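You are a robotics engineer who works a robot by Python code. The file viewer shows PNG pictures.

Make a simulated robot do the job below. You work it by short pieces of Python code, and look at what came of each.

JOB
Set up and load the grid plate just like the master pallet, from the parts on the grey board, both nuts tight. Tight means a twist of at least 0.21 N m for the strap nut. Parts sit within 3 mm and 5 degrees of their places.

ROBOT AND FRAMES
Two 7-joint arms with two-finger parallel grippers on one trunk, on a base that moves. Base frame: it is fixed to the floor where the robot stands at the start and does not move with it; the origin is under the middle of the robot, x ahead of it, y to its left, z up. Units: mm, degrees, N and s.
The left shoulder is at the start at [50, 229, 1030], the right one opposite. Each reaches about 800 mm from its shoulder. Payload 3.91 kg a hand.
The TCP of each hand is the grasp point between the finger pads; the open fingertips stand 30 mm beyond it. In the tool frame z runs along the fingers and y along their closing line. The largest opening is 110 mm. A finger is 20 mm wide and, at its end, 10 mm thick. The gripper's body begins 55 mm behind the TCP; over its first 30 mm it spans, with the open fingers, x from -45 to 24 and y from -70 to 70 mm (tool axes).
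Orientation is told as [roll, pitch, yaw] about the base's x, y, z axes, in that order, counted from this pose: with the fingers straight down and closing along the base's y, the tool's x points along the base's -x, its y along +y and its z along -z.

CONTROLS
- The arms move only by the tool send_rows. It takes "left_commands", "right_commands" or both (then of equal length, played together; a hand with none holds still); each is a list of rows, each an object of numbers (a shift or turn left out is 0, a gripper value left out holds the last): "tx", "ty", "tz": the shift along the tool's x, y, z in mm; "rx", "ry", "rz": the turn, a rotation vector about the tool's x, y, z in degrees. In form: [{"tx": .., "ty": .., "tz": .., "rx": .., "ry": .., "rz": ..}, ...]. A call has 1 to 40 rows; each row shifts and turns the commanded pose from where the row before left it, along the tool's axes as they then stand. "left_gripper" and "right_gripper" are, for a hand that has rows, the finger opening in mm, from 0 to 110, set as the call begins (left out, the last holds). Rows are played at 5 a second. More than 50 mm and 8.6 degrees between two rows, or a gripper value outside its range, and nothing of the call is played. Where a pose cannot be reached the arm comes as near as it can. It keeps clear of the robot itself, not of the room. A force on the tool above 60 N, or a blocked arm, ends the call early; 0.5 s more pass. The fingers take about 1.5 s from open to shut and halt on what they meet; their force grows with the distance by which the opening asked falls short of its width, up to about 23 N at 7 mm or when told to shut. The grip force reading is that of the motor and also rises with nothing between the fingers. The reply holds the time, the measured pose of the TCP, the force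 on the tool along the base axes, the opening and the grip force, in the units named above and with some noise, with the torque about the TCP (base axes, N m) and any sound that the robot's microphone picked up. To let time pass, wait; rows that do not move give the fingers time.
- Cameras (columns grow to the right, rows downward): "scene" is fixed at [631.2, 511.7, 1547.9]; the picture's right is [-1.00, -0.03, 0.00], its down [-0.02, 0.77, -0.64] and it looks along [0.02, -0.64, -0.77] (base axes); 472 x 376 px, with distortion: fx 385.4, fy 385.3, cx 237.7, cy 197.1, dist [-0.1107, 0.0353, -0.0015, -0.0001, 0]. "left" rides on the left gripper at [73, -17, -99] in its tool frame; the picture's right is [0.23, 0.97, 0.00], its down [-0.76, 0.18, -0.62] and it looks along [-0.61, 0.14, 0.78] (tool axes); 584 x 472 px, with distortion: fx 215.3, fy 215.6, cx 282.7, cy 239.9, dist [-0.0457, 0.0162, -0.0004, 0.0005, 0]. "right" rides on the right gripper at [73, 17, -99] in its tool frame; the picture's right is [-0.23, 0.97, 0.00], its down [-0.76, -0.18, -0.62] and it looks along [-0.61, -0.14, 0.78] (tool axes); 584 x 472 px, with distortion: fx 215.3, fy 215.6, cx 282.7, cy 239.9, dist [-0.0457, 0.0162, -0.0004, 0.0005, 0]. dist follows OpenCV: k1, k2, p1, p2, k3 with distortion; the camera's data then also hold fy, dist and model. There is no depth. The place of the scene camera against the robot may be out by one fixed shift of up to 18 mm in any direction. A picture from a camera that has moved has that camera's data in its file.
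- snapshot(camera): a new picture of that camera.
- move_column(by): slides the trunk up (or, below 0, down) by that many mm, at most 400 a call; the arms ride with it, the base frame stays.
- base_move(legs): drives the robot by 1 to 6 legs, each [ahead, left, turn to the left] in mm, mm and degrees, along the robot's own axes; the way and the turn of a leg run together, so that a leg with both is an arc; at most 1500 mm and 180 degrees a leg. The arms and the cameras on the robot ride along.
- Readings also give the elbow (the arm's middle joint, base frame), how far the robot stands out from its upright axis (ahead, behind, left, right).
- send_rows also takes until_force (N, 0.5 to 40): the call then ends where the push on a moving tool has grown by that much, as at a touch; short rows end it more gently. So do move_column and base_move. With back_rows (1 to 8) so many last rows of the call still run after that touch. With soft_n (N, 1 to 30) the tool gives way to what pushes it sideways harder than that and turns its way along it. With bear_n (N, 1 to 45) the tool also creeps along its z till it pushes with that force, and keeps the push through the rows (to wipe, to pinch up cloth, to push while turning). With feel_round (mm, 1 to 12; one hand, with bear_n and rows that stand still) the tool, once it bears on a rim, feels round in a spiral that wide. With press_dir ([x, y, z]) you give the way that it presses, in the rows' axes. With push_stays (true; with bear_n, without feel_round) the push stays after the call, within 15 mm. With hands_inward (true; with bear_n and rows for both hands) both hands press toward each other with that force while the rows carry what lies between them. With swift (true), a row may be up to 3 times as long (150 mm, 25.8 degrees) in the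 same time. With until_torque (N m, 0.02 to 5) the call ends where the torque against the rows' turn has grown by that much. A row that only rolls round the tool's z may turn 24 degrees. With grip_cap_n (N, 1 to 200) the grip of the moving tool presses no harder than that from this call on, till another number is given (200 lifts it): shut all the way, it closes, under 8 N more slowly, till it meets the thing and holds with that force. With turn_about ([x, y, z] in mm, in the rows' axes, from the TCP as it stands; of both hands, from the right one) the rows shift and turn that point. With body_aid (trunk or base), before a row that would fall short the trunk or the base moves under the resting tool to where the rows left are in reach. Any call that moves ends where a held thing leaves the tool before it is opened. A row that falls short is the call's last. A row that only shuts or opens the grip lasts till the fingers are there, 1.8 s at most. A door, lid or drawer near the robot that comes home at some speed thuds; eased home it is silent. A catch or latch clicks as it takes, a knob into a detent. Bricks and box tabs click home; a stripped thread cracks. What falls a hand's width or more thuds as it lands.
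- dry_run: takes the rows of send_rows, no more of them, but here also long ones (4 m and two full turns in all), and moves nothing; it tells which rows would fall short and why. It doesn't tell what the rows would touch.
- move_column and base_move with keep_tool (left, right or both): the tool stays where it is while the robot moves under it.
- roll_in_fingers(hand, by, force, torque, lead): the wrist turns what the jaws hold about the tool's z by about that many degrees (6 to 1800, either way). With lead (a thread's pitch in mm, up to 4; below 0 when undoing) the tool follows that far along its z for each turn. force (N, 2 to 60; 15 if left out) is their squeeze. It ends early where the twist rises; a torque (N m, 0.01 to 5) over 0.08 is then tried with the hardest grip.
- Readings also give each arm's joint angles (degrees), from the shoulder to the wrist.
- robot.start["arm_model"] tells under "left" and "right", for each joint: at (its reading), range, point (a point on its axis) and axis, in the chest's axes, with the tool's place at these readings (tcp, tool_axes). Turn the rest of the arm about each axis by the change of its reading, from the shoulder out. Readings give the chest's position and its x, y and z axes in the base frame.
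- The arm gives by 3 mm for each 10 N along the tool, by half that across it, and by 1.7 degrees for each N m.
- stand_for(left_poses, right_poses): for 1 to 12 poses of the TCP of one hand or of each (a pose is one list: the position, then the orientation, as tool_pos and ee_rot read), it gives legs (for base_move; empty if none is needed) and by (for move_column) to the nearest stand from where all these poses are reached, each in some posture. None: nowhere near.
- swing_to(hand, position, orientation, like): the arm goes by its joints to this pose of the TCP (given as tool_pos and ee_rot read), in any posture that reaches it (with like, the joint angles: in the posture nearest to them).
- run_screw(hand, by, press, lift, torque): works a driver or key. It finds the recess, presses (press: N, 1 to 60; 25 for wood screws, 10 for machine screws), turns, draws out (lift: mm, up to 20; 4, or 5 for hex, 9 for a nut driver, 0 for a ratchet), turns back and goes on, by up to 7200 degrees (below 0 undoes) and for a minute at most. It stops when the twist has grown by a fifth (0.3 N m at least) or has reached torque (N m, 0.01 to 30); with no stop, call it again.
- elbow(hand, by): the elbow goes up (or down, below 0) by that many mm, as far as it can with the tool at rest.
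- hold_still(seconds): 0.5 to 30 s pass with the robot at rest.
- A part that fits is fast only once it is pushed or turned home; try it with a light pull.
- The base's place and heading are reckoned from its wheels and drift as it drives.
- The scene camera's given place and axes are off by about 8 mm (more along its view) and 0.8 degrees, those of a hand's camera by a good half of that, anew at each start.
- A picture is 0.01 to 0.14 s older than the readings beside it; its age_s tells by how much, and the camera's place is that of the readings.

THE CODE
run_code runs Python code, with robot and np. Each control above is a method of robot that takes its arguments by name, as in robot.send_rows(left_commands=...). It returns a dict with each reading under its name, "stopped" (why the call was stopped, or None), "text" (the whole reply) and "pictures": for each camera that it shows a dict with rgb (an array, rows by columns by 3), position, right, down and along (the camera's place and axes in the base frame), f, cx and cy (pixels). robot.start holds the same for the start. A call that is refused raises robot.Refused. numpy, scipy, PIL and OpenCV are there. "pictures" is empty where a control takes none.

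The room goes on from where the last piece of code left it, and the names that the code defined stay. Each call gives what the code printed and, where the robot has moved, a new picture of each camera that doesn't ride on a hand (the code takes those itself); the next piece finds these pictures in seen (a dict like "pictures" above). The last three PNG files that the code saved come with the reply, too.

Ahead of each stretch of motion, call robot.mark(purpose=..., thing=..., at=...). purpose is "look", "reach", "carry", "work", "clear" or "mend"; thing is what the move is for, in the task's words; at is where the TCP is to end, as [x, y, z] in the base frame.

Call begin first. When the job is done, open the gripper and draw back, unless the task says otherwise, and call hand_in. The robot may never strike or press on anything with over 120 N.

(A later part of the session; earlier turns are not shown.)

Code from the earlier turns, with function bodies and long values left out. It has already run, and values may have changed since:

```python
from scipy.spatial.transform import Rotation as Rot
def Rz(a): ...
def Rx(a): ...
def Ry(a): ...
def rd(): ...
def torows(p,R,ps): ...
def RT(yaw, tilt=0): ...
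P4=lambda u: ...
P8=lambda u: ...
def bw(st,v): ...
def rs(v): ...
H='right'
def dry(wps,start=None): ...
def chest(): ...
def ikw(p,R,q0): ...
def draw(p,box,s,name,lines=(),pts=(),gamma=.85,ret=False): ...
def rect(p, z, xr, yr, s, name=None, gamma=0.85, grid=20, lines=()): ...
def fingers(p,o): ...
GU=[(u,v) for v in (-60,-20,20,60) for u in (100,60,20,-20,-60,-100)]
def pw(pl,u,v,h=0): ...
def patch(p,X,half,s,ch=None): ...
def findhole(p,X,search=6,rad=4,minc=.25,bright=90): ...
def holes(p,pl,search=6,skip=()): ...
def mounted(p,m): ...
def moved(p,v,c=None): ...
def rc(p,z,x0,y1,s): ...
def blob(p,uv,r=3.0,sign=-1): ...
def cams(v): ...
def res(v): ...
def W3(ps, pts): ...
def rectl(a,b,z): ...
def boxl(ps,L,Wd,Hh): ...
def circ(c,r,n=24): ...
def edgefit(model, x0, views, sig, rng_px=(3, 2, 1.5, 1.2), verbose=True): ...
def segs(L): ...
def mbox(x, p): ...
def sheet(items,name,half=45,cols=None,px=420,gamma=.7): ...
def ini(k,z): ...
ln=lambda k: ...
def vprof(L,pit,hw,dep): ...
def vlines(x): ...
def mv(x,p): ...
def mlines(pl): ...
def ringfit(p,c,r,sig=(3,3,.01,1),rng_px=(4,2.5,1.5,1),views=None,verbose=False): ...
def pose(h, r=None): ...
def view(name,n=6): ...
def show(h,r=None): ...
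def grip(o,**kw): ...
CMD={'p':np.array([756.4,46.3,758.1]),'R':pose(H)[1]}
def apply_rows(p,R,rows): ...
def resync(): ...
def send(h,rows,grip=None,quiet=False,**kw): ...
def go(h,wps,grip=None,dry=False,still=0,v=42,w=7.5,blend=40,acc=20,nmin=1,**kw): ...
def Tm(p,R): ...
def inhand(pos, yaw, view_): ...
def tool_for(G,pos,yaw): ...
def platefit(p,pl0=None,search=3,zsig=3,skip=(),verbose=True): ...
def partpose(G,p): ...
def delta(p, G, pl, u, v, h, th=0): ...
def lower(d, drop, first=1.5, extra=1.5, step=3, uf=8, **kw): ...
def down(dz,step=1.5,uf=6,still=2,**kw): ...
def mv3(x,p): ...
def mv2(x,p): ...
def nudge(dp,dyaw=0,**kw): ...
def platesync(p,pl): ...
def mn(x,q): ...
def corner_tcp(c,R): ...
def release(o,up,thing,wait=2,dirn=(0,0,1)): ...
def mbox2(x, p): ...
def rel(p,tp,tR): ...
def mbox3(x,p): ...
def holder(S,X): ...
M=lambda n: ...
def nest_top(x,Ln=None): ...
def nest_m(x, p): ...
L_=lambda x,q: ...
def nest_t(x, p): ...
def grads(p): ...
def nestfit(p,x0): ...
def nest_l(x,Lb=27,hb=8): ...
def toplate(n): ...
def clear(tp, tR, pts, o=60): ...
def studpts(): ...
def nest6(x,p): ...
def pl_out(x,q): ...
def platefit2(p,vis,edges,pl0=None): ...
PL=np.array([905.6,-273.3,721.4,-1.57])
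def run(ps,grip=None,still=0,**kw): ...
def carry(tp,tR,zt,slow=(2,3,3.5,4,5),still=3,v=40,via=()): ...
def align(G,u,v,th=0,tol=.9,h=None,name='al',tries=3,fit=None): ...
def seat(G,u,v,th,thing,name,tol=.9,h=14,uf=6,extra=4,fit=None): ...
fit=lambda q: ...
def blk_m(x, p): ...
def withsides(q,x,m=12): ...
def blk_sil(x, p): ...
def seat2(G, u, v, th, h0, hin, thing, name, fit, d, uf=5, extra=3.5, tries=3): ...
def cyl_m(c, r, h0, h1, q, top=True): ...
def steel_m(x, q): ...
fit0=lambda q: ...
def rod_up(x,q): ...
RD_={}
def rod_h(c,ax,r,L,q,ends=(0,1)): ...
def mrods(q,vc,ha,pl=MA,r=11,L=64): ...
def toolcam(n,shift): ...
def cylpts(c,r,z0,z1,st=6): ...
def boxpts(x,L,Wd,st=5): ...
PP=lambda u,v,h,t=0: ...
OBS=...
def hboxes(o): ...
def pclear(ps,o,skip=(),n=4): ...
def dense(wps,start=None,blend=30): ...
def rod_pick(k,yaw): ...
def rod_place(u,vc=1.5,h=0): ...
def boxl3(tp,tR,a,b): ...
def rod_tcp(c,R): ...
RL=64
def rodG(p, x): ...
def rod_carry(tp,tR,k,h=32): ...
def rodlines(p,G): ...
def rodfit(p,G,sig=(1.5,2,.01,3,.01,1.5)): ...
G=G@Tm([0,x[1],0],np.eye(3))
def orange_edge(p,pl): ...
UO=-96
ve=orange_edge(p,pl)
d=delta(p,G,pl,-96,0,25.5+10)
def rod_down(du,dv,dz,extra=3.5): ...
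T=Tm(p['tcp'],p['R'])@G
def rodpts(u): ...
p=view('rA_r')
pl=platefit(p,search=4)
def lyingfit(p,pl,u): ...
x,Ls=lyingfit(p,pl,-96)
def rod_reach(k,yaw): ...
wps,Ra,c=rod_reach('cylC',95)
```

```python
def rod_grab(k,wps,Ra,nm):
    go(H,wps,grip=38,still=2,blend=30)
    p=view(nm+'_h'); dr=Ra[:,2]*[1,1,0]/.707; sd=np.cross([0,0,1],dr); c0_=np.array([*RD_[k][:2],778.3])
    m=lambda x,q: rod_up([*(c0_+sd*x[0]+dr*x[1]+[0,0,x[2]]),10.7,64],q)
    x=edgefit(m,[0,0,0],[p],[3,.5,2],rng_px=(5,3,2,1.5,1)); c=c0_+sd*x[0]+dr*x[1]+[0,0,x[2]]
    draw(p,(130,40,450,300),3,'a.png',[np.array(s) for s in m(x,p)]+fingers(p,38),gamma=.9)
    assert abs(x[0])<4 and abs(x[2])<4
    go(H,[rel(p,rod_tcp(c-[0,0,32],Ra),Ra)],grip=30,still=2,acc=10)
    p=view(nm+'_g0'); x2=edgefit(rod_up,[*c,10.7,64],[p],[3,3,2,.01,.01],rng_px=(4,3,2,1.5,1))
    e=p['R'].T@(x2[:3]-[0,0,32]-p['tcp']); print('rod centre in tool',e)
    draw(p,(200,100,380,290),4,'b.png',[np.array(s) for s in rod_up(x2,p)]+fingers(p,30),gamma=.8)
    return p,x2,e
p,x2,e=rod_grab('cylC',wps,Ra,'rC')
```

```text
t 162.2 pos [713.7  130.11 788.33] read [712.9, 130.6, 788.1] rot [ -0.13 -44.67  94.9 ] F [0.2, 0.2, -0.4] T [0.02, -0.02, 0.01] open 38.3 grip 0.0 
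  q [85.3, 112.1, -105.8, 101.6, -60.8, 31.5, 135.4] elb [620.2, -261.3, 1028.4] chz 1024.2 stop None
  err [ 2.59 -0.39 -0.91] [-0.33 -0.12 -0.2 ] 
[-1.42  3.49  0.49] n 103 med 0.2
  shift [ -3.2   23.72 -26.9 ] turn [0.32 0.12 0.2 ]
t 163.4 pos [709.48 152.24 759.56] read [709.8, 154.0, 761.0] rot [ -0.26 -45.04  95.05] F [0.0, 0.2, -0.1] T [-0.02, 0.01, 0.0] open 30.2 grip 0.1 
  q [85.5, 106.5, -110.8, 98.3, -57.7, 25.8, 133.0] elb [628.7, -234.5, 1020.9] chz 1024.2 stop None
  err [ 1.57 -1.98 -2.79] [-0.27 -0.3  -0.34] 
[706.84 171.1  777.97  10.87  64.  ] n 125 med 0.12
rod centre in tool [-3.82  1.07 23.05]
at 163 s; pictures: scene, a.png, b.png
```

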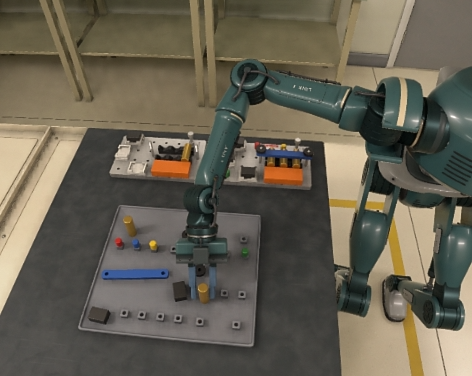

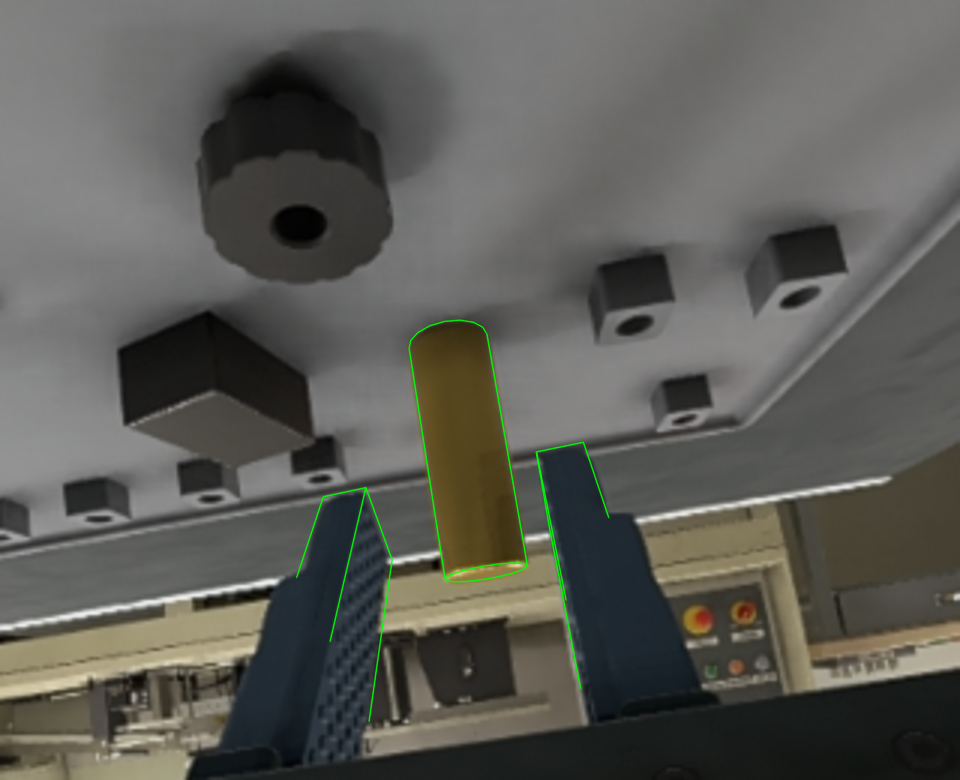

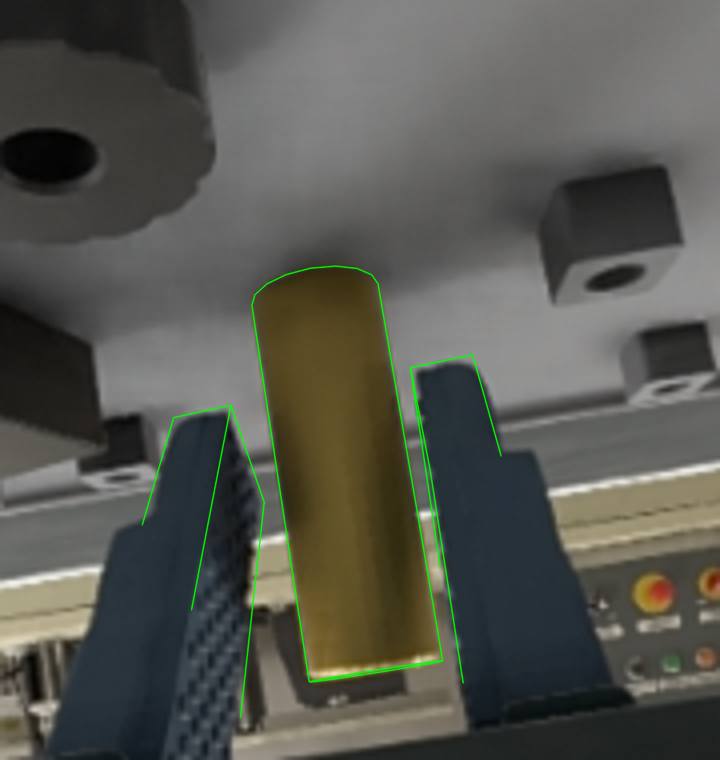

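```python
def rod_take(k,u,nm,x2,e):
    global G
    p0,R0=CMD['p'],CMD['R']
    send(H,[{'ty':float(e[1]+.3)*.8},{}],grip=0,quiet=True)
    if rd()['right_finger_force']<15: grip(0,quiet=True)
    show(H)
    p=view(nm+'_g1'); resync()
    x2=edgefit(rod_up,x2,[p],[3,3,2,.01,.01],rng_px=(3,2,1.5,1))
    G=rodG(p,x2); print(G[:3,3]); G[1,3]=-.3
    tp,tR=tool_for(G,pw(PL,u,0,25),PL[3]); print(tp,pclear([(tp,tR)],26))
    robot.mark(purpose='carry',thing='brass rod',at=tp)
    rod_carry(tp,tR,k,h=27)
    p=view(nm+'_p'); pl=platefit(p,search=4)
    x=rodfit(p,G); G=G@Tm([0,x[1],0],np.eye(3))
    draw(p,(100,20,480,300),3,'a.png',[circ(pw(pl,a,b),4) for a,b in GU]+rodlines(p,G),gamma=.9)
    return p,pl
p,pl=rod_take('cylC',-60,'rC',x2,e)
d=delta(p,G,pl,-60,0,25+11)
```

```text
t 163.9 pos [708.9  154.68 759.08] read [710.2, 154.8, 760.3] rot [ -0.09 -45.16  94.94] F [-0.1, -0.2, -0.4] T [0.02, 0.0, -0.01] open 21.5 grip 23.1 
  q [85.3, 106.5, -110.7, 98.6, -57.9, 25.6, 133.3] elb [628.7, -234.5, 1020.9] chz 1024.2 stop None
[707.92 173.37 777.94  10.87  64.  ] n 96 med 0.2
[-3.87 -0.6  22.53]
[ 845.69 -258.51  765.11] [('rod1', (1.0, 2)), ('flats', (2.6, 5)), ('orange', (20.1, 3)), ('table', (23.1, 4))]
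hand [('rod1', (12.2, 4)), ('blkB', (19.7, 5)), ('flats', (22.6, 5)), ('table', (25.0, 5))]
rod 19.104973174542774 orange
t 168.4 pos [ 846.2  -260.57  794.78] read [846.2, -258.5, 794.6] rot [ 0.21 44.84 88.64] F [1.1, -0.2, -1.8] T [0.03, 0.0, 0.03] open 21.4 grip 22.8 
  q [50.8, 112.2, -95.3, 71.0, -95.2, 86.1, 134.3] elb [621.8, -243.7, 1083.0] chz 1023.0 stop None
  err [ 0.53 -2.06  2.68] [-0.    0.09  0.  ] 
plate [ 906.05 -275.74  721.26   -1.63] n 6 med px 0.03
[ 0.22  0.15  0.    1.65  0.   64.59] n 39 med 0.09
  shift [ -0.05  -0.46 -18.81] turn [-0.   -0.09 -0.06]
at 168 s; pictures: scene, a.png
```

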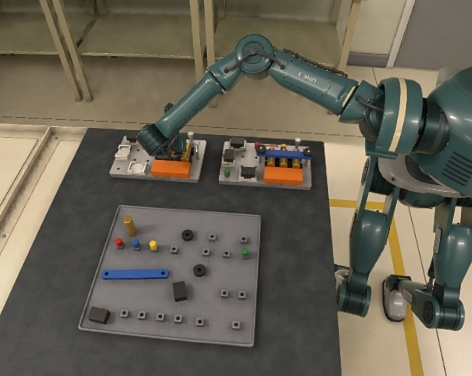

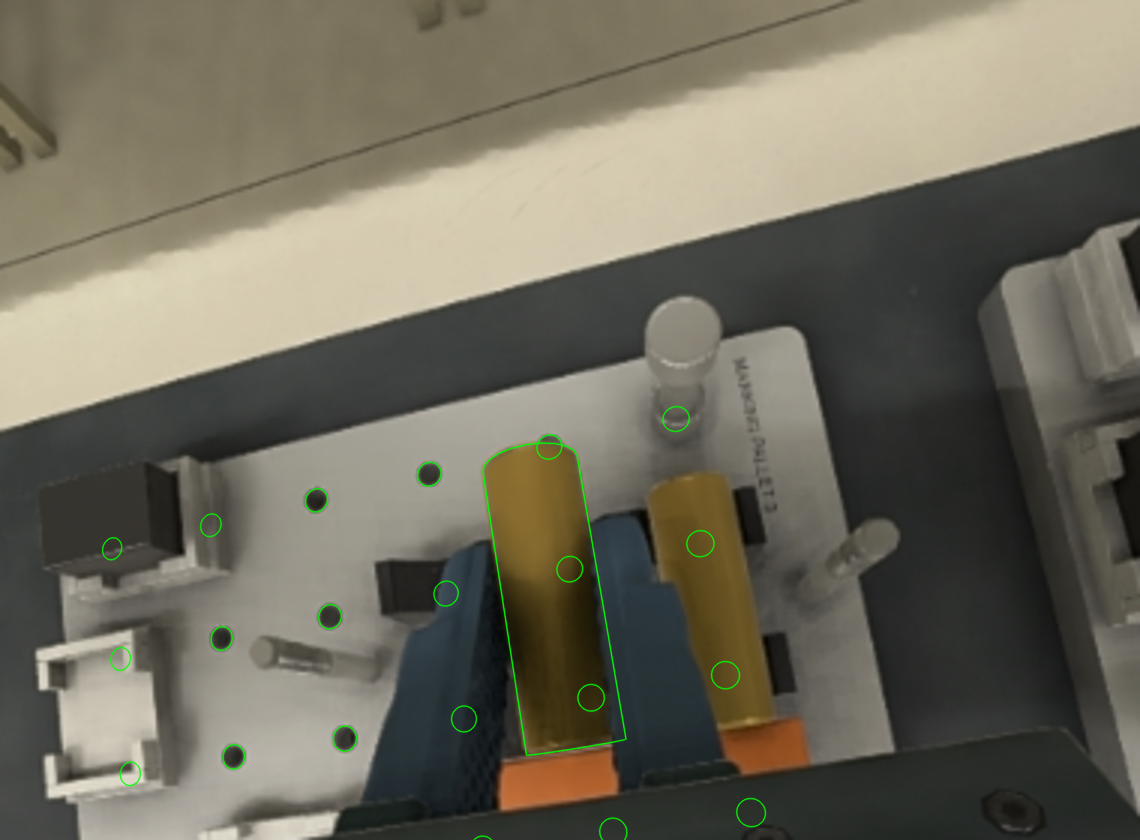

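```python
def rod_set(u,nm,d,vt=2.2,du=0.2):
    go(H,[d],still=2,quiet=True)
    p=view(nm+'_p2'); pl=platefit(p,search=4); T=Tm(p['tcp'],p['R'])@G; c=Rz(-pl[3])@(T[:3,3]-pl[:3]); print('rod in plate frame',c)
    draw(p,(220,130,360,290),5,'b.png',rodlines(p,G),gamma=.8)
    assert c[1]<1.6
    robot.mark(purpose='work',thing='brass rod',at=CMD['p']-[0,0,c[2]-25])
    rod_down(u+du-c[0],vt-c[1],c[2]-25)
    p=view(nm+'_s'); pl=platefit(p,search=4); T=Tm(p['tcp'],p['R'])@G; print('rod in plate frame',Rz(-pl[3])@(T[:3,3]-pl[:3]))
    draw(p,(220,130,380,290),6,'a.png',[],gamma=.8)
    return p,pl
p,pl=rod_set(-60,'rC',d)
```

```text
plate [ 907.42 -275.29  720.85   -1.5 ] n 5 med px 0.02
rod in plate frame [-60.52  -0.07  35.61]
t 171.1 pos [ 847.18 -259.1   764.81] read [846.8, -256.8, 763.9] rot [ 0.17 44.9  88.66] F [-1.6, 0.3, 0.7] T [-0.02, 0.01, 0.02] open 21.4 grip 23.1 
  q [50.2, 107.6, -100.7, 68.0, -92.6, 81.0, 136.2] elb [629.0, -225.6, 1076.7] chz 1029.3 stop None
  err [ 0.78 -2.38  4.03] [-0.07  0.15  0.12] 
plate [ 907.12 -276.16  722.02   -1.6 ] n 6 med px 0.02
rod in plate frame [-60.1    2.36  24.1 ]
at 171 s; pictures: scene, b.png, a.png
```

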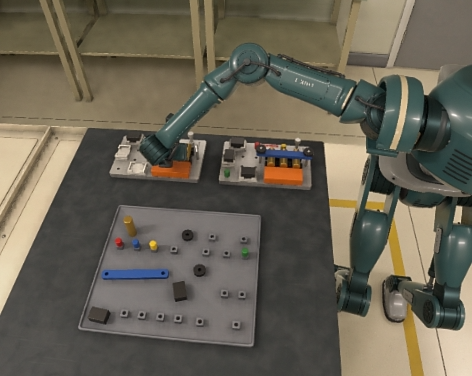

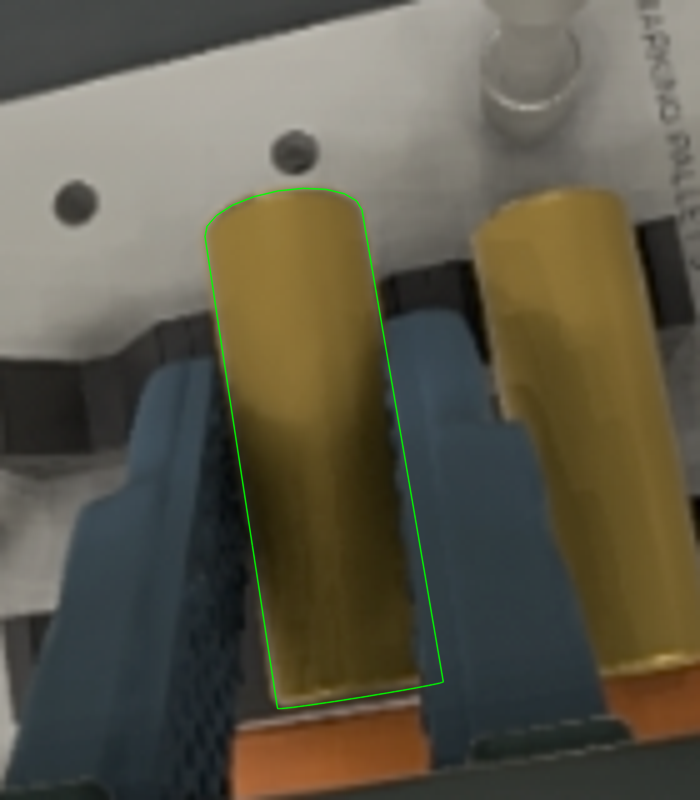

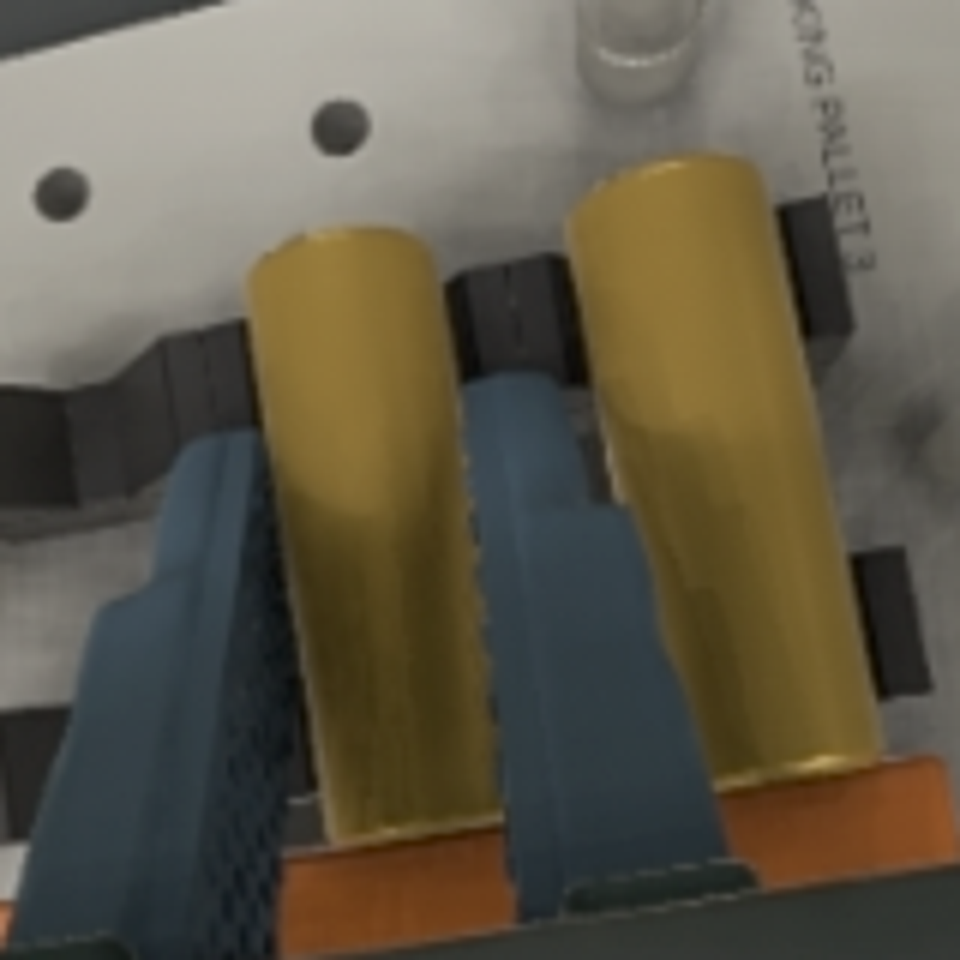

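```python
del OBS['cylC']
release(25.2,40,'brass rod',dirn=(0,.35,.94))
OBS['rod2']=rodpts(-60)
p=view('rC_r'); pl=platefit(p,search=4); platesync(p,pl)
x,Ls=lyingfit(p,pl,-60); x,Ls2=lyingfit(p,pl,-96); draw(p,(180,60,400,290),4,'c.png',Ls+Ls2,gamma=.8)
wps,Ra,c=rod_reach('cylB',80)
assert c[0][1][0]>8
p,x2,e=rod_grab('cylB',wps,Ra,'rB')
```

```text
plate [ 906.42 -275.29  722.52   -1.53] n 6 med px 0.05
  synced [ 845.99 -242.17  800.57]
[-60.59   2.91  25.22   0.01  11.03  63.99] n 75 med 0.12
[-96.53   3.36  25.25   0.25  11.02  63.83] n 71 med 0.11
[('cylB', (11.6, 4)), ('rod1', (22.5, 4)), ('rod2', (26.6, 5)), ('flats', (34.8, 5))]
t 176.2 pos [908.47 -39.78 790.01] read [908.5, -38.7, 789.3] rot [ -0.29 -44.87  80.27] F [0.9, 0.0, -0.2] T [-0.02, -0.01, -0.02] open 38.1 grip 0.0 
  q [103.2, 115.1, -113.9, 56.4, -44.1, 56.8, 105.9] elb [609.0, -273.5, 989.0] chz 1026.1 stop None
  err [ 1.61 -1.8   0.77] [-0.16 -0.17  0.07] 
[-1.75  2.14  1.47] n 100 med 0.22
  shift [  3.92  23.09 -27.6 ] turn [ 0.16  0.18 -0.07]
t 177.5 pos [912.58 -16.06 760.76] read [913.8, -15.4, 761.4] rot [ -0.19 -44.86  80.24] F [-1.0, 0.0, 0.3] T [-0.01, -0.01, -0.03] open 30.4 grip 0.1 
  q [109.9, 110.7, -125.0, 52.0, -39.3, 53.5, 102.6] elb [617.7, -245.9, 981.7] chz 1026.1 stop None
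  err [ 1.79 -1.17 -0.88] [-0.32 -0.29  0.18] 
[915.28   4.33 779.21  11.02  64.  ] n 109 med 0.21
rod centre in tool [-5.01  0.87 24.1 ]
at 178 s; pictures: scene, c.png, a.png, b.png
```

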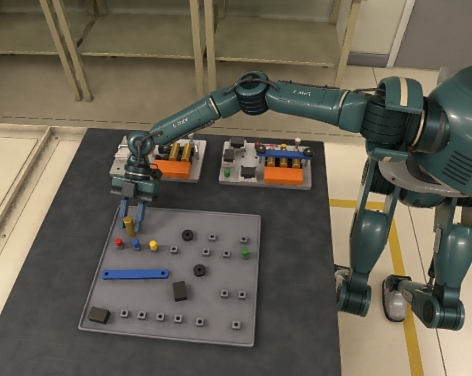

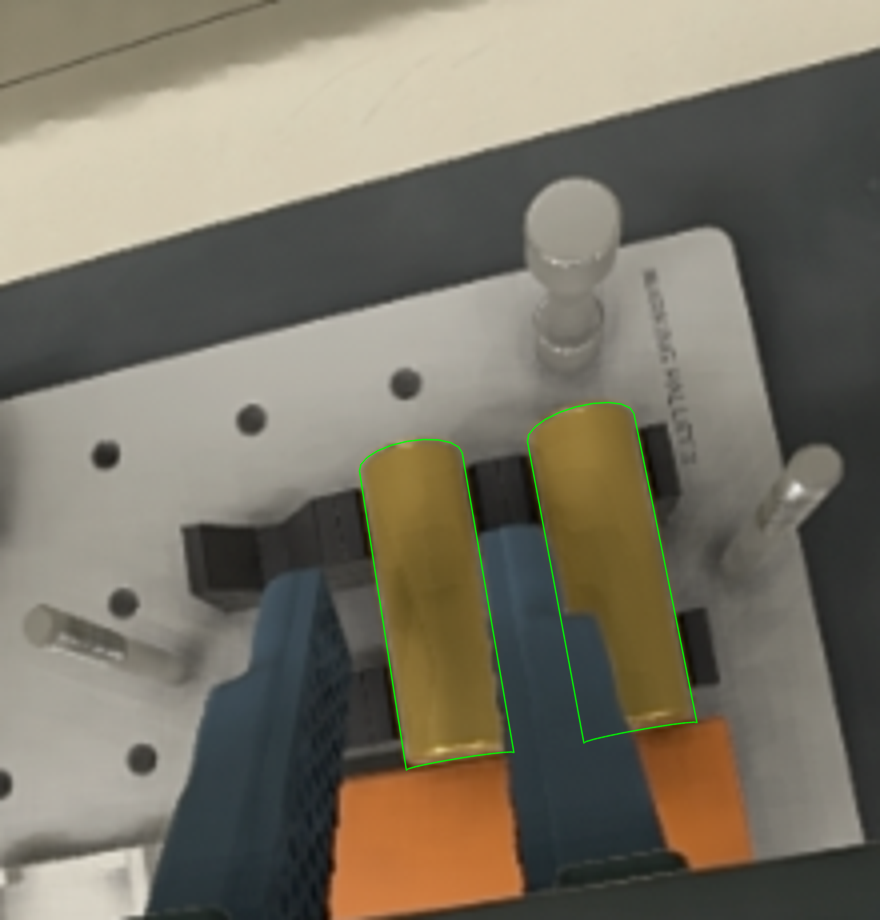

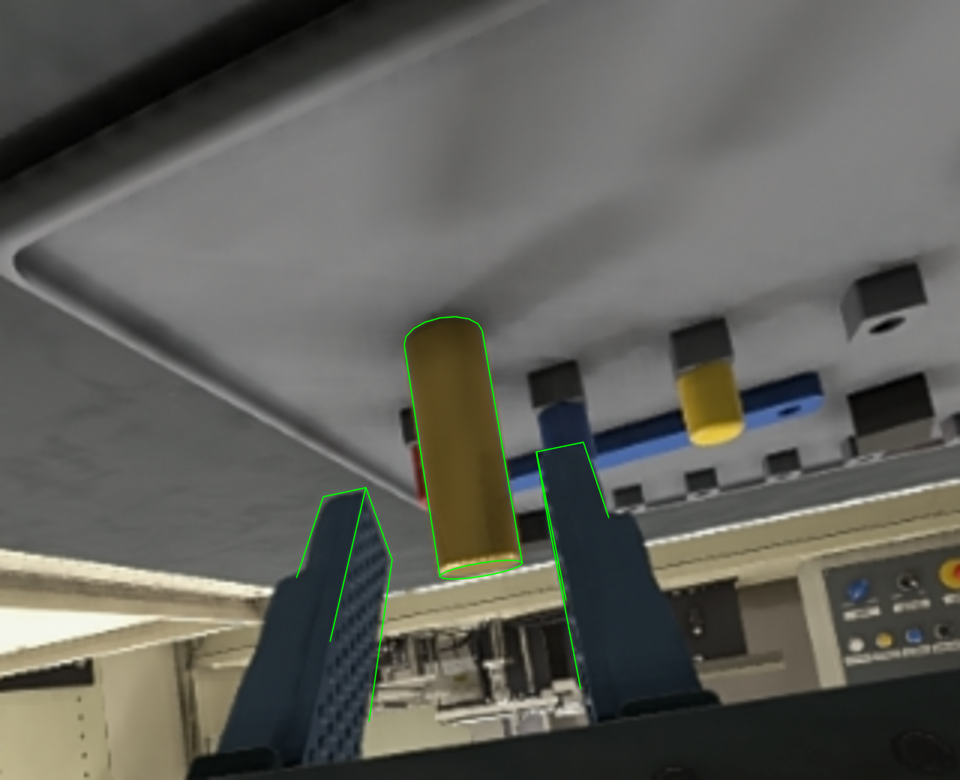

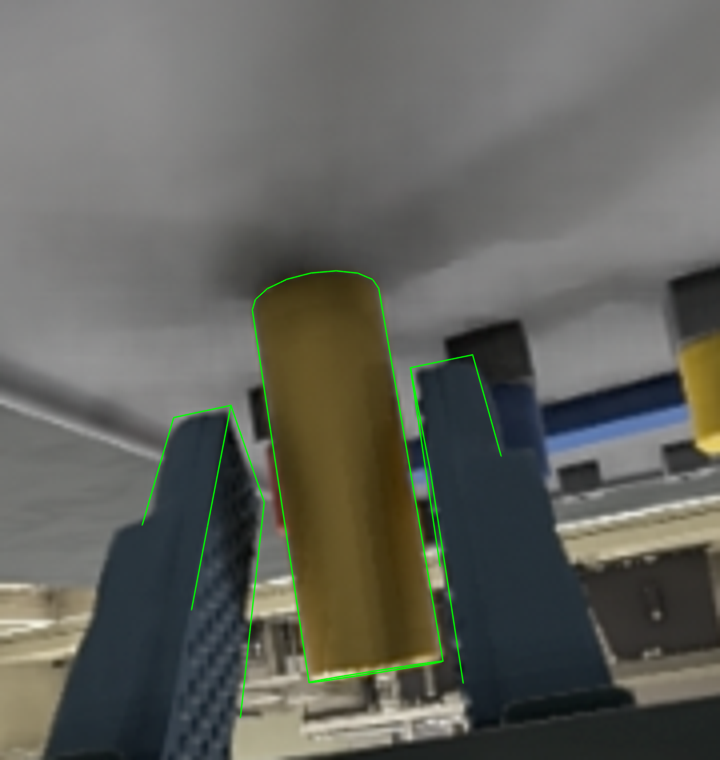

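```python
p,pl=rod_take('cylB',-24,'rB',x2,e)
d=delta(p,G,pl,-24,0,25+11)
```

```text
t 178.3 pos [911.33 -15.46 760.58] read [911.6, -16.5, 760.7] rot [  0.41 -44.69  79.87] F [-1.0, -0.4, 0.4] T [0.0, 0.01, 0.01] open 21.2 grip 23.3 
  q [109.8, 110.6, -125.1, 51.7, -39.2, 54.1, 102.8] elb [617.7, -245.9, 981.7] chz 1026.1 stop None
[916.06   7.15 777.96  11.02  64.  ] n 93 med 0.25
[-6.13 -0.87 26.62]
[ 881.67 -258.02  769.48] [('rod2', (1.8, 4)), ('stud1', (3.1, 3)), ('flats', (6.0, 4)), ('orange', (22.0, 2))]
hand [('stud1', (7.8, 5)), ('rod2', (15.7, 4)), ('blue', (23.6, 4)), ('table', (26.2, 5))]
rod 17.059534411356097 stud1
t 183.1 pos [ 879.84 -259.52  795.74] read [880.5, -257.4, 796.8] rot [-1.1  45.07 87.1 ] F [0.5, 0.5, -2.6] T [0.01, 0.01, -0.02] open 21.2 grip 23.2 
  q [47.5, 105.6, -94.3, 57.6, -92.6, 84.5, 128.7] elb [632.1, -212.3, 1064.6] chz 1026.5 stop None
  err [-1.82 -1.5  -0.74] [ 0.21 -0.49 -0.26] 
plate [ 905.52 -275.1   721.65   -1.47] n 4 med px 0.03
[ 0.24  0.7   0.   -1.87 -0.   64.82] n 42 med 0.14
  shift [  1.7   -1.03 -15.02] turn [-0.21  0.49  0.36]
at 183 s; pictures: scene, a.png
```

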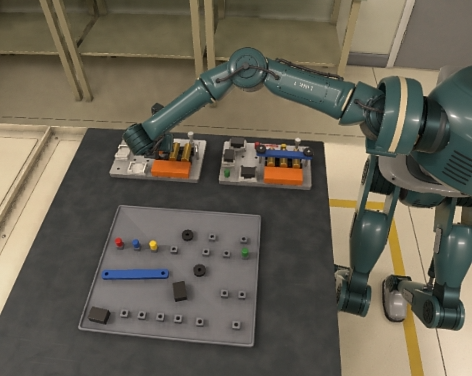

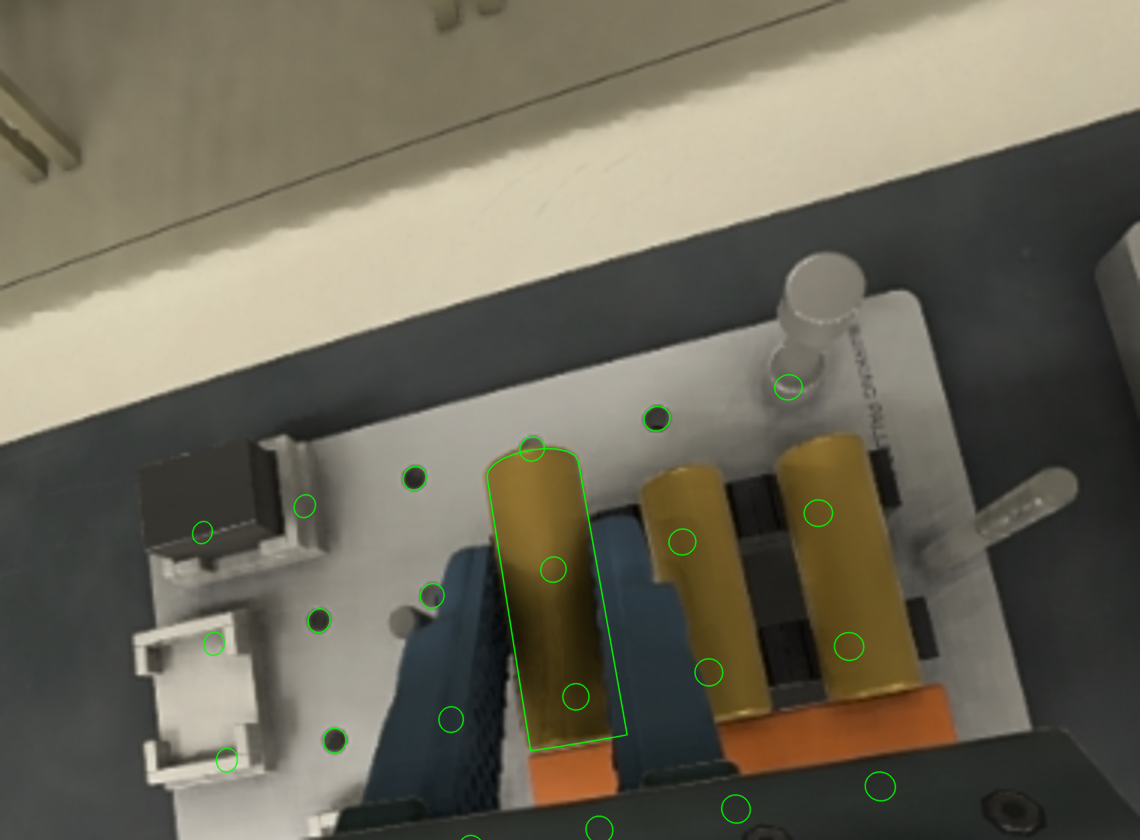

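```python
yv=G[:3,1]*[1,0,1]; yv/=np.linalg.norm(yv); xv=np.array([0,-1.,0]); G[:3,:3]=np.c_[xv,yv,np.cross(xv,yv)]
d=delta(p,G,pl,-24.3,-.3,25+12)
p,pl=rod_set(-24,'rB',d,vt=2.0,du=-.3)
```

```text
shift [  1.44  -1.33 -14.02] turn [-0.21  0.78  0.65]
plate [ 907.05 -274.87  721.48   -1.6 ] n 4 med px 0.03
rod in plate frame [-24.81   0.37  36.7 ]
t 185.9 pos [ 883.43 -258.69  767.64] read [884.5, -258.2, 768.2] rot [ 0.28 45.06 88.51] F [0.1, 0.6, -2.0] T [0.02, -0.01, -0.02] open 21.2 grip 22.6 
  q [46.8, 101.4, -98.8, 53.4, -88.9, 80.9, 127.7] elb [639.2, -196.5, 1050.1] chz 1026.5 stop None
  err [-0.22 -0.95 -0.32] [ 0.46 -0.29 -0.49] 
plate [ 906.7  -274.92  721.95   -1.59] n 5 med px 0.02
rod in plate frame [-23.53   1.75  22.55]
at 186 s; pictures: scene, b.png, a.png
```

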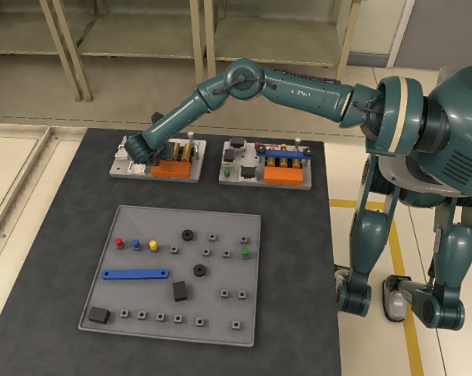

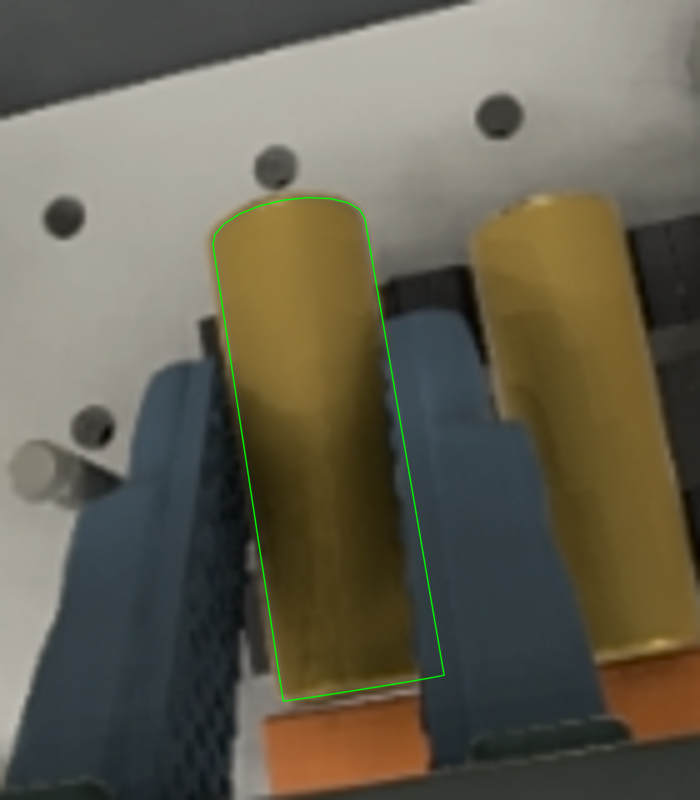

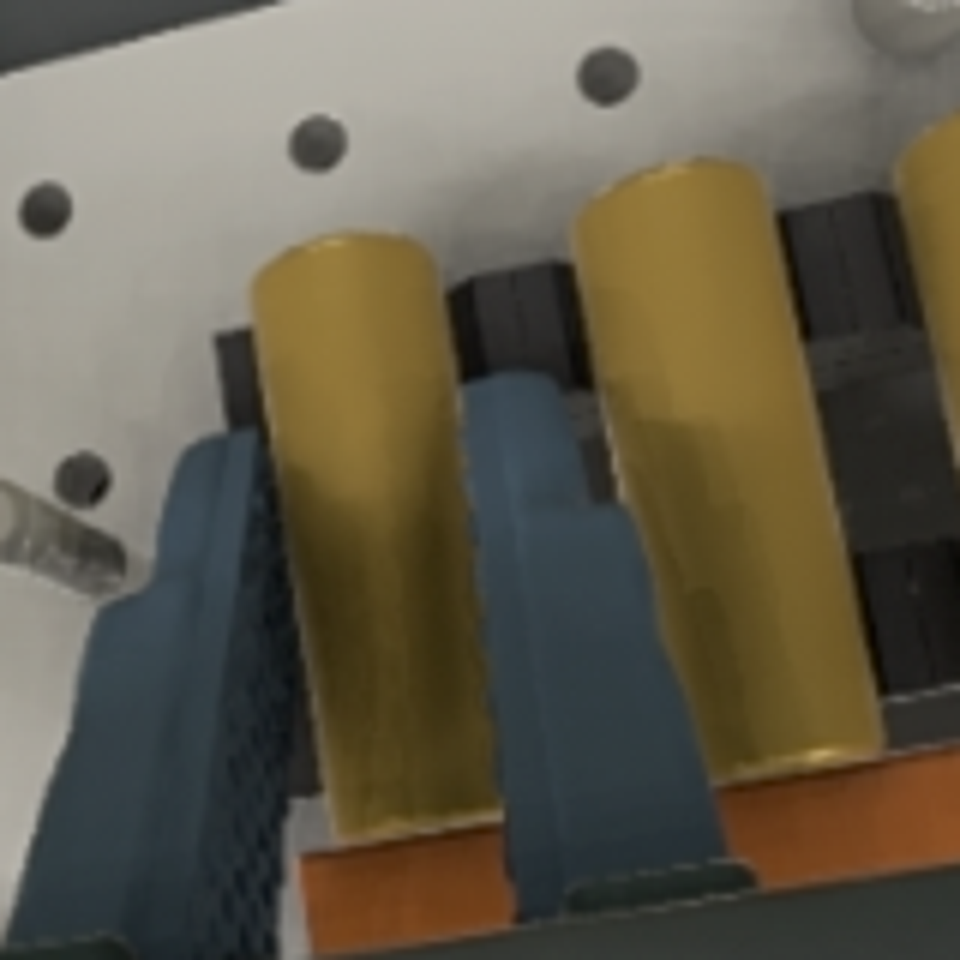

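```python
down(4,uf=4)
p=view('rB_s'); pl=platefit(p,search=4); T=Tm(p['tcp'],p['R'])@G; print('rod in plate frame',Rz(-pl[3])@(T[:3,3]-pl[:3]),'corner',Rz(-pl[3])@(p['tcp']+p['R']@[-10,0,30]-pl[:3]))
draw(p,(200,130,380,290),6,'a.png',[],gamma=.8)
```

```text
t 187.3 pos [ 881.61 -257.51  766.77] read [882.7, -257.3, 766.0] rot [ 0.31 45.17 88.63] F [-0.9, 1.0, 0.1] T [-0.03, -0.01, 0.02] open 21.2 grip 22.9 
  q [46.6, 101.3, -98.9, 53.7, -88.9, 80.7, 128.0] elb [640.4, -198.6, 1049.9] chz 1026.5 stop stopped in row 4 (right hand): the force on the tool changed by as much as was asked; the commanded pose now lies on the row's line, as far along as the tool got
  NOTE ["stopped in row 4 (right hand): the force on the tool changed by as much as was asked; the commanded pose now lies on the row's line, as far along as the tool got"]
  err [0. 0. 0.] [0. 0. 0.] resynced
plate [ 905.94 -274.18  722.27   -1.51] n 5 med px 0.01
rod in plate frame [-24.57   2.16  21.39] corner [-24.89   1.79  16.26]
at 187 s; pictures: scene, a.png
```

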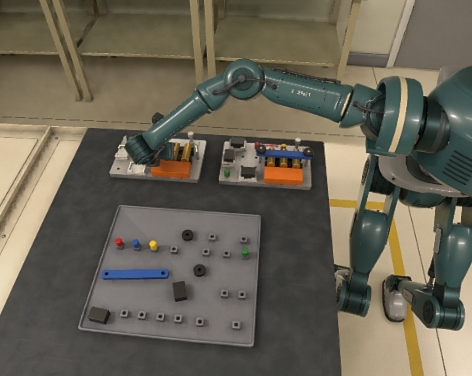

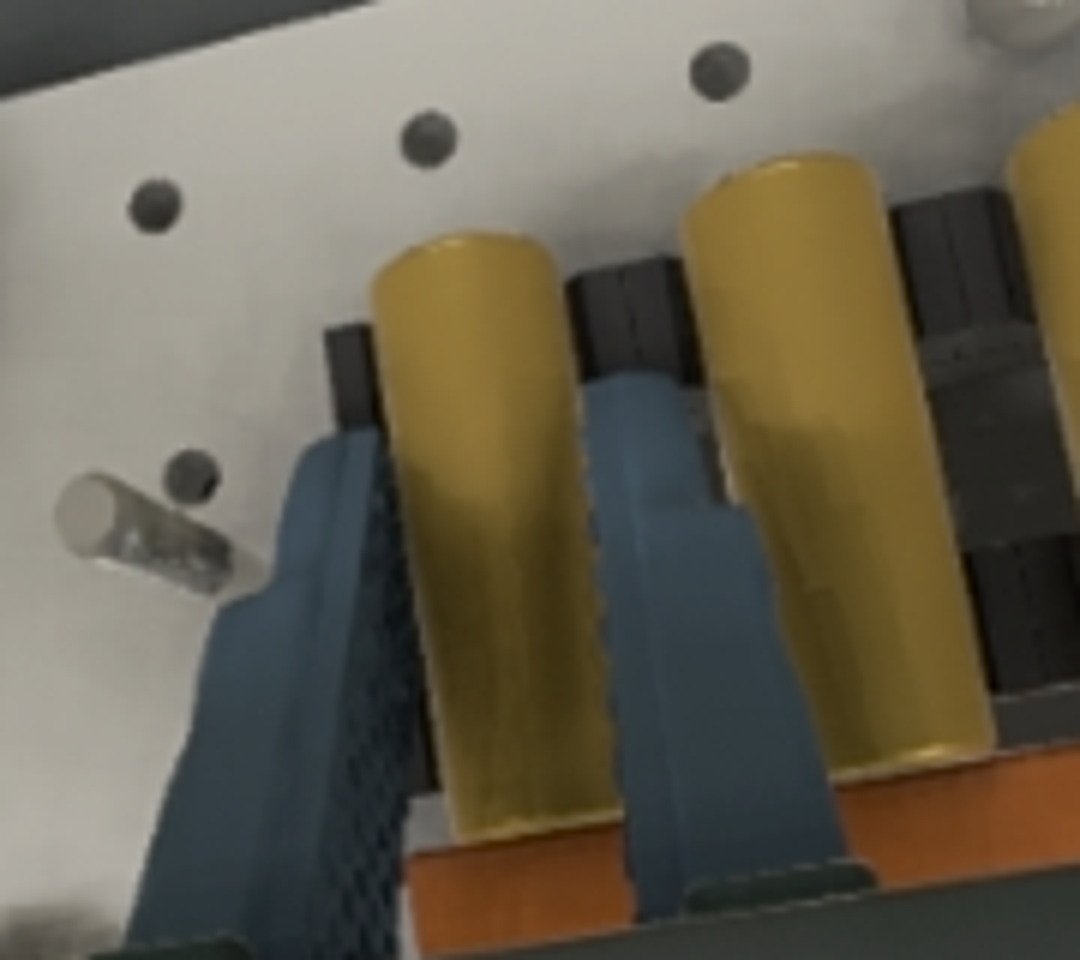

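```python
del OBS['cylB']
release(25.2,42,'brass rod',dirn=(0,.35,.94))
OBS['rod3']=rodpts(-24)
p=view('rB_r'); pl=platefit(p,search=4); platesync(p,pl)
Ls=sum([lyingfit(p,pl,u)[1] for u in(-24,-60,-96)],[]); draw(p,(180,60,460,290),4,'c.png',Ls,gamma=.8)
PIN={'yellow':[846.4,45.6,745.3],'red':[934.8,44.2,745.3],'green':[621.3,50.6,745.3]}
def pin_tcp(top,R):
    dr=R[:,2]*[1,1,0]; dr/=np.linalg.norm(dr); return corner_tcp(np.array(top)-3*dr-[0,0,15],R)
for yaw in (95,110,180):
    R_=RT(yaw,25); print(yaw,'pick',pclear([(pin_tcp(PIN['yellow'],R_),R_)],28,['yellow']),'\n    place',pclear([(pin_tcp(pw(PL,-60,-60,20),R_),R_)],23))
```

```text
plate [ 906.46 -274.87  720.75   -1.55] n 5 med px 0.05
  synced [ 881.44 -242.03  805.73]
[-24.57   2.89  25.03  -0.19  10.97  62.92] n 77 med 0.12
[-60.56   3.41  25.47   0.12  11.05  64.37] n 63 med 0.12
[-96.41   3.08  25.2    0.08  11.05  63.43] n 97 med 0.12
95 pick [('blue', (11.9, 5)), ('table', (16.7, 5)), ('red', (53.5, 3)), ('blkB', (73.2, 1))] 
    place [('steel', (4.3, 2)), ('rod3', (10.9, 3)), ('rod2', (11.6, 3)), ('table', (12.5, 4))]
110 pick [('blue', (9.6, 5)), ('table', (16.3, 4)), ('red', (52.7, 5)), ('blkB', (70.5, 1))] 
    place [('steel', (1.8, 2)), ('rod2', (8.2, 3)), ('rod3', (9.3, 3)), ('flats', (11.0, 3))]
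180 pick [('table', (16.4, 4)), ('blue', (24.0, 4)), ('red', (66.3, 4)), ('blkB', (74.4, 0))] 
    place [('rod2', (3.5, 3)), ('flats', (8.4, 3)), ('rod1', (10.6, 3)), ('steel', (11.0, 3))]
at 189 s; pictures: scene, c.png
```

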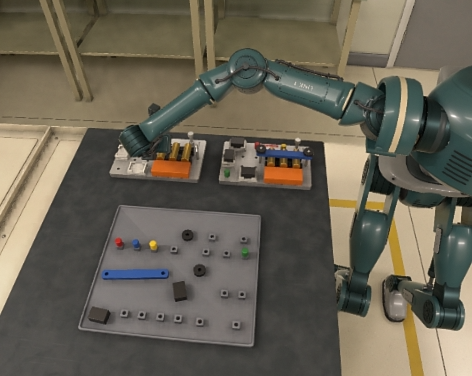

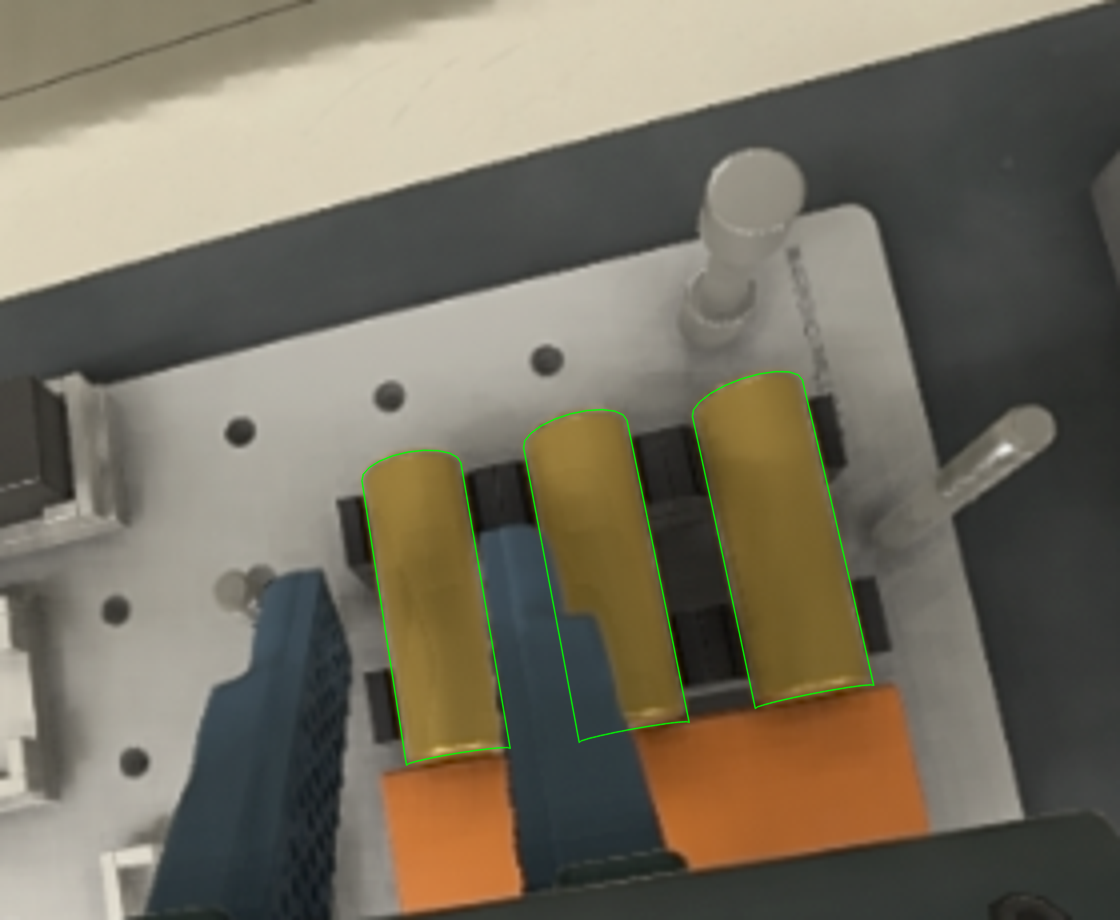

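```python
def pinfit(p,top,zs=.01,rp=(5,3,2,1.5,1)):
    return edgefit(lambda x,q: cyl_m([x[0],x[1],x[2]-20],x[3],0,20,q),[*top,7.7],[p],[4,4,zs,.3],rng_px=rp)
def pin_grab(k,R,nm,via):
    tp=pin_tcp(PIN[k],R); wps=via+[(tp+[0,0,62],R),(tp+[0,0,24],R)]
    c=pclear(dense(wps,blend=25),30,[k]); print(c); assert c[0][1][0]>8
    robot.mark(purpose='reach',thing=k+' pin',at=tp)
    go(H,wps,grip=30,still=2,blend=25)
    p=view(nm+'_h'); x=pinfit(p,PIN[k])
    draw(p,(180,80,400,290),4,'b.png',[np.array(s) for s in cyl_m(x[:3]-[0,0,20],x[3],0,20,p)]+fingers(p,30),gamma=.9)
    assert np.linalg.norm(x[:2]-PIN[k][:2])<4
    go(H,[rel(p,pin_tcp(x[:3],R),R)],grip=24,still=2,quiet=True)
    p=view(nm+'_g0'); x=pinfit(p,x[:3],rp=(4,3,2,1.5,1)); e=p['R'].T@(x[:3]-[0,0,8]-p['tcp']); print('pin in tool',e,'corner z',(p['tcp']+p['R']@[-10,0,30])[2])
    if abs(e[1]+.3)>.8: send(H,[{'ty':float(e[1]+.3)*.8}],quiet=True,grip=21)
    grip(0); p=view(nm+'_g1'); x=pinfit(p,x[:3],rp=(3,2,1.5,1)); resync()
    draw(p,(235,160,335,270),7,'a.png',[np.array(s) for s in cyl_m(x[:3]-[0,0,20],x[3],0,20,p)],gamma=.9)
    G=inhand(x[:3]-[0,0,20],0,p); print(G[:3,3]); G[1,3]=-.3
    return G
G=pin_grab('yellow',RT(92,25),'py',[(CMD['p']+[0,25,30],CMD['R'])])
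```

```text
[('blue', (14.9, 5)), ('stud1', (15.4, 5)), ('rod2', (27.6, 4)), ('rod3', (28.6, 5))]
t 191.3 pos [845.87  51.14 783.29] read [846.6, 52.6, 783.8] rot [ 0.1  25.26 92.01] F [-0.4, -0.3, -0.5] T [0.0, 0.0, 0.01] open 30.4 grip 0.1 
  q [54.1, 76.5, -55.7, 48.2, -111.8, 103.4, 138.6] elb [644.4, -89.5, 986.8] chz 1031.2 stop None
  err [-0.29 -1.07 -2.43] [-0.26  0.09 -0.03] 
[846.26  44.34 745.3    7.94] n 26 med 0.11
  shift [  0.15  -0.19 -21.57] turn [ 0.26 -0.09  0.03]
[847.37  45.92 745.3    7.92] n 26 med 0.22
pin in tool [-4.77  0.8  25.6 ] corner z 731.1217817186451
t 193.5 pos [846.71  51.81 763.09] read [846.0, 52.0, 763.0] rot [ 0.08 24.79 91.93] F [-0.6, -0.1, -0.3] T [0.01, 0.03, 0.02] open 14.7 grip 22.9 
  q [51.5, 75.7, -55.9, 47.1, -110.2, 100.3, 138.9] elb [641.3, -88.1, 980.4] chz 1031.2 stop None
  err [ 1.27 -0.17 -1.05] [-0.05  0.17 -0.14] 
[847.26  45.62 745.3    7.81] n 23 med 0.13
[-10.21  -0.39  36.91]
at 194 s; pictures: scene, b.png, a.png
```

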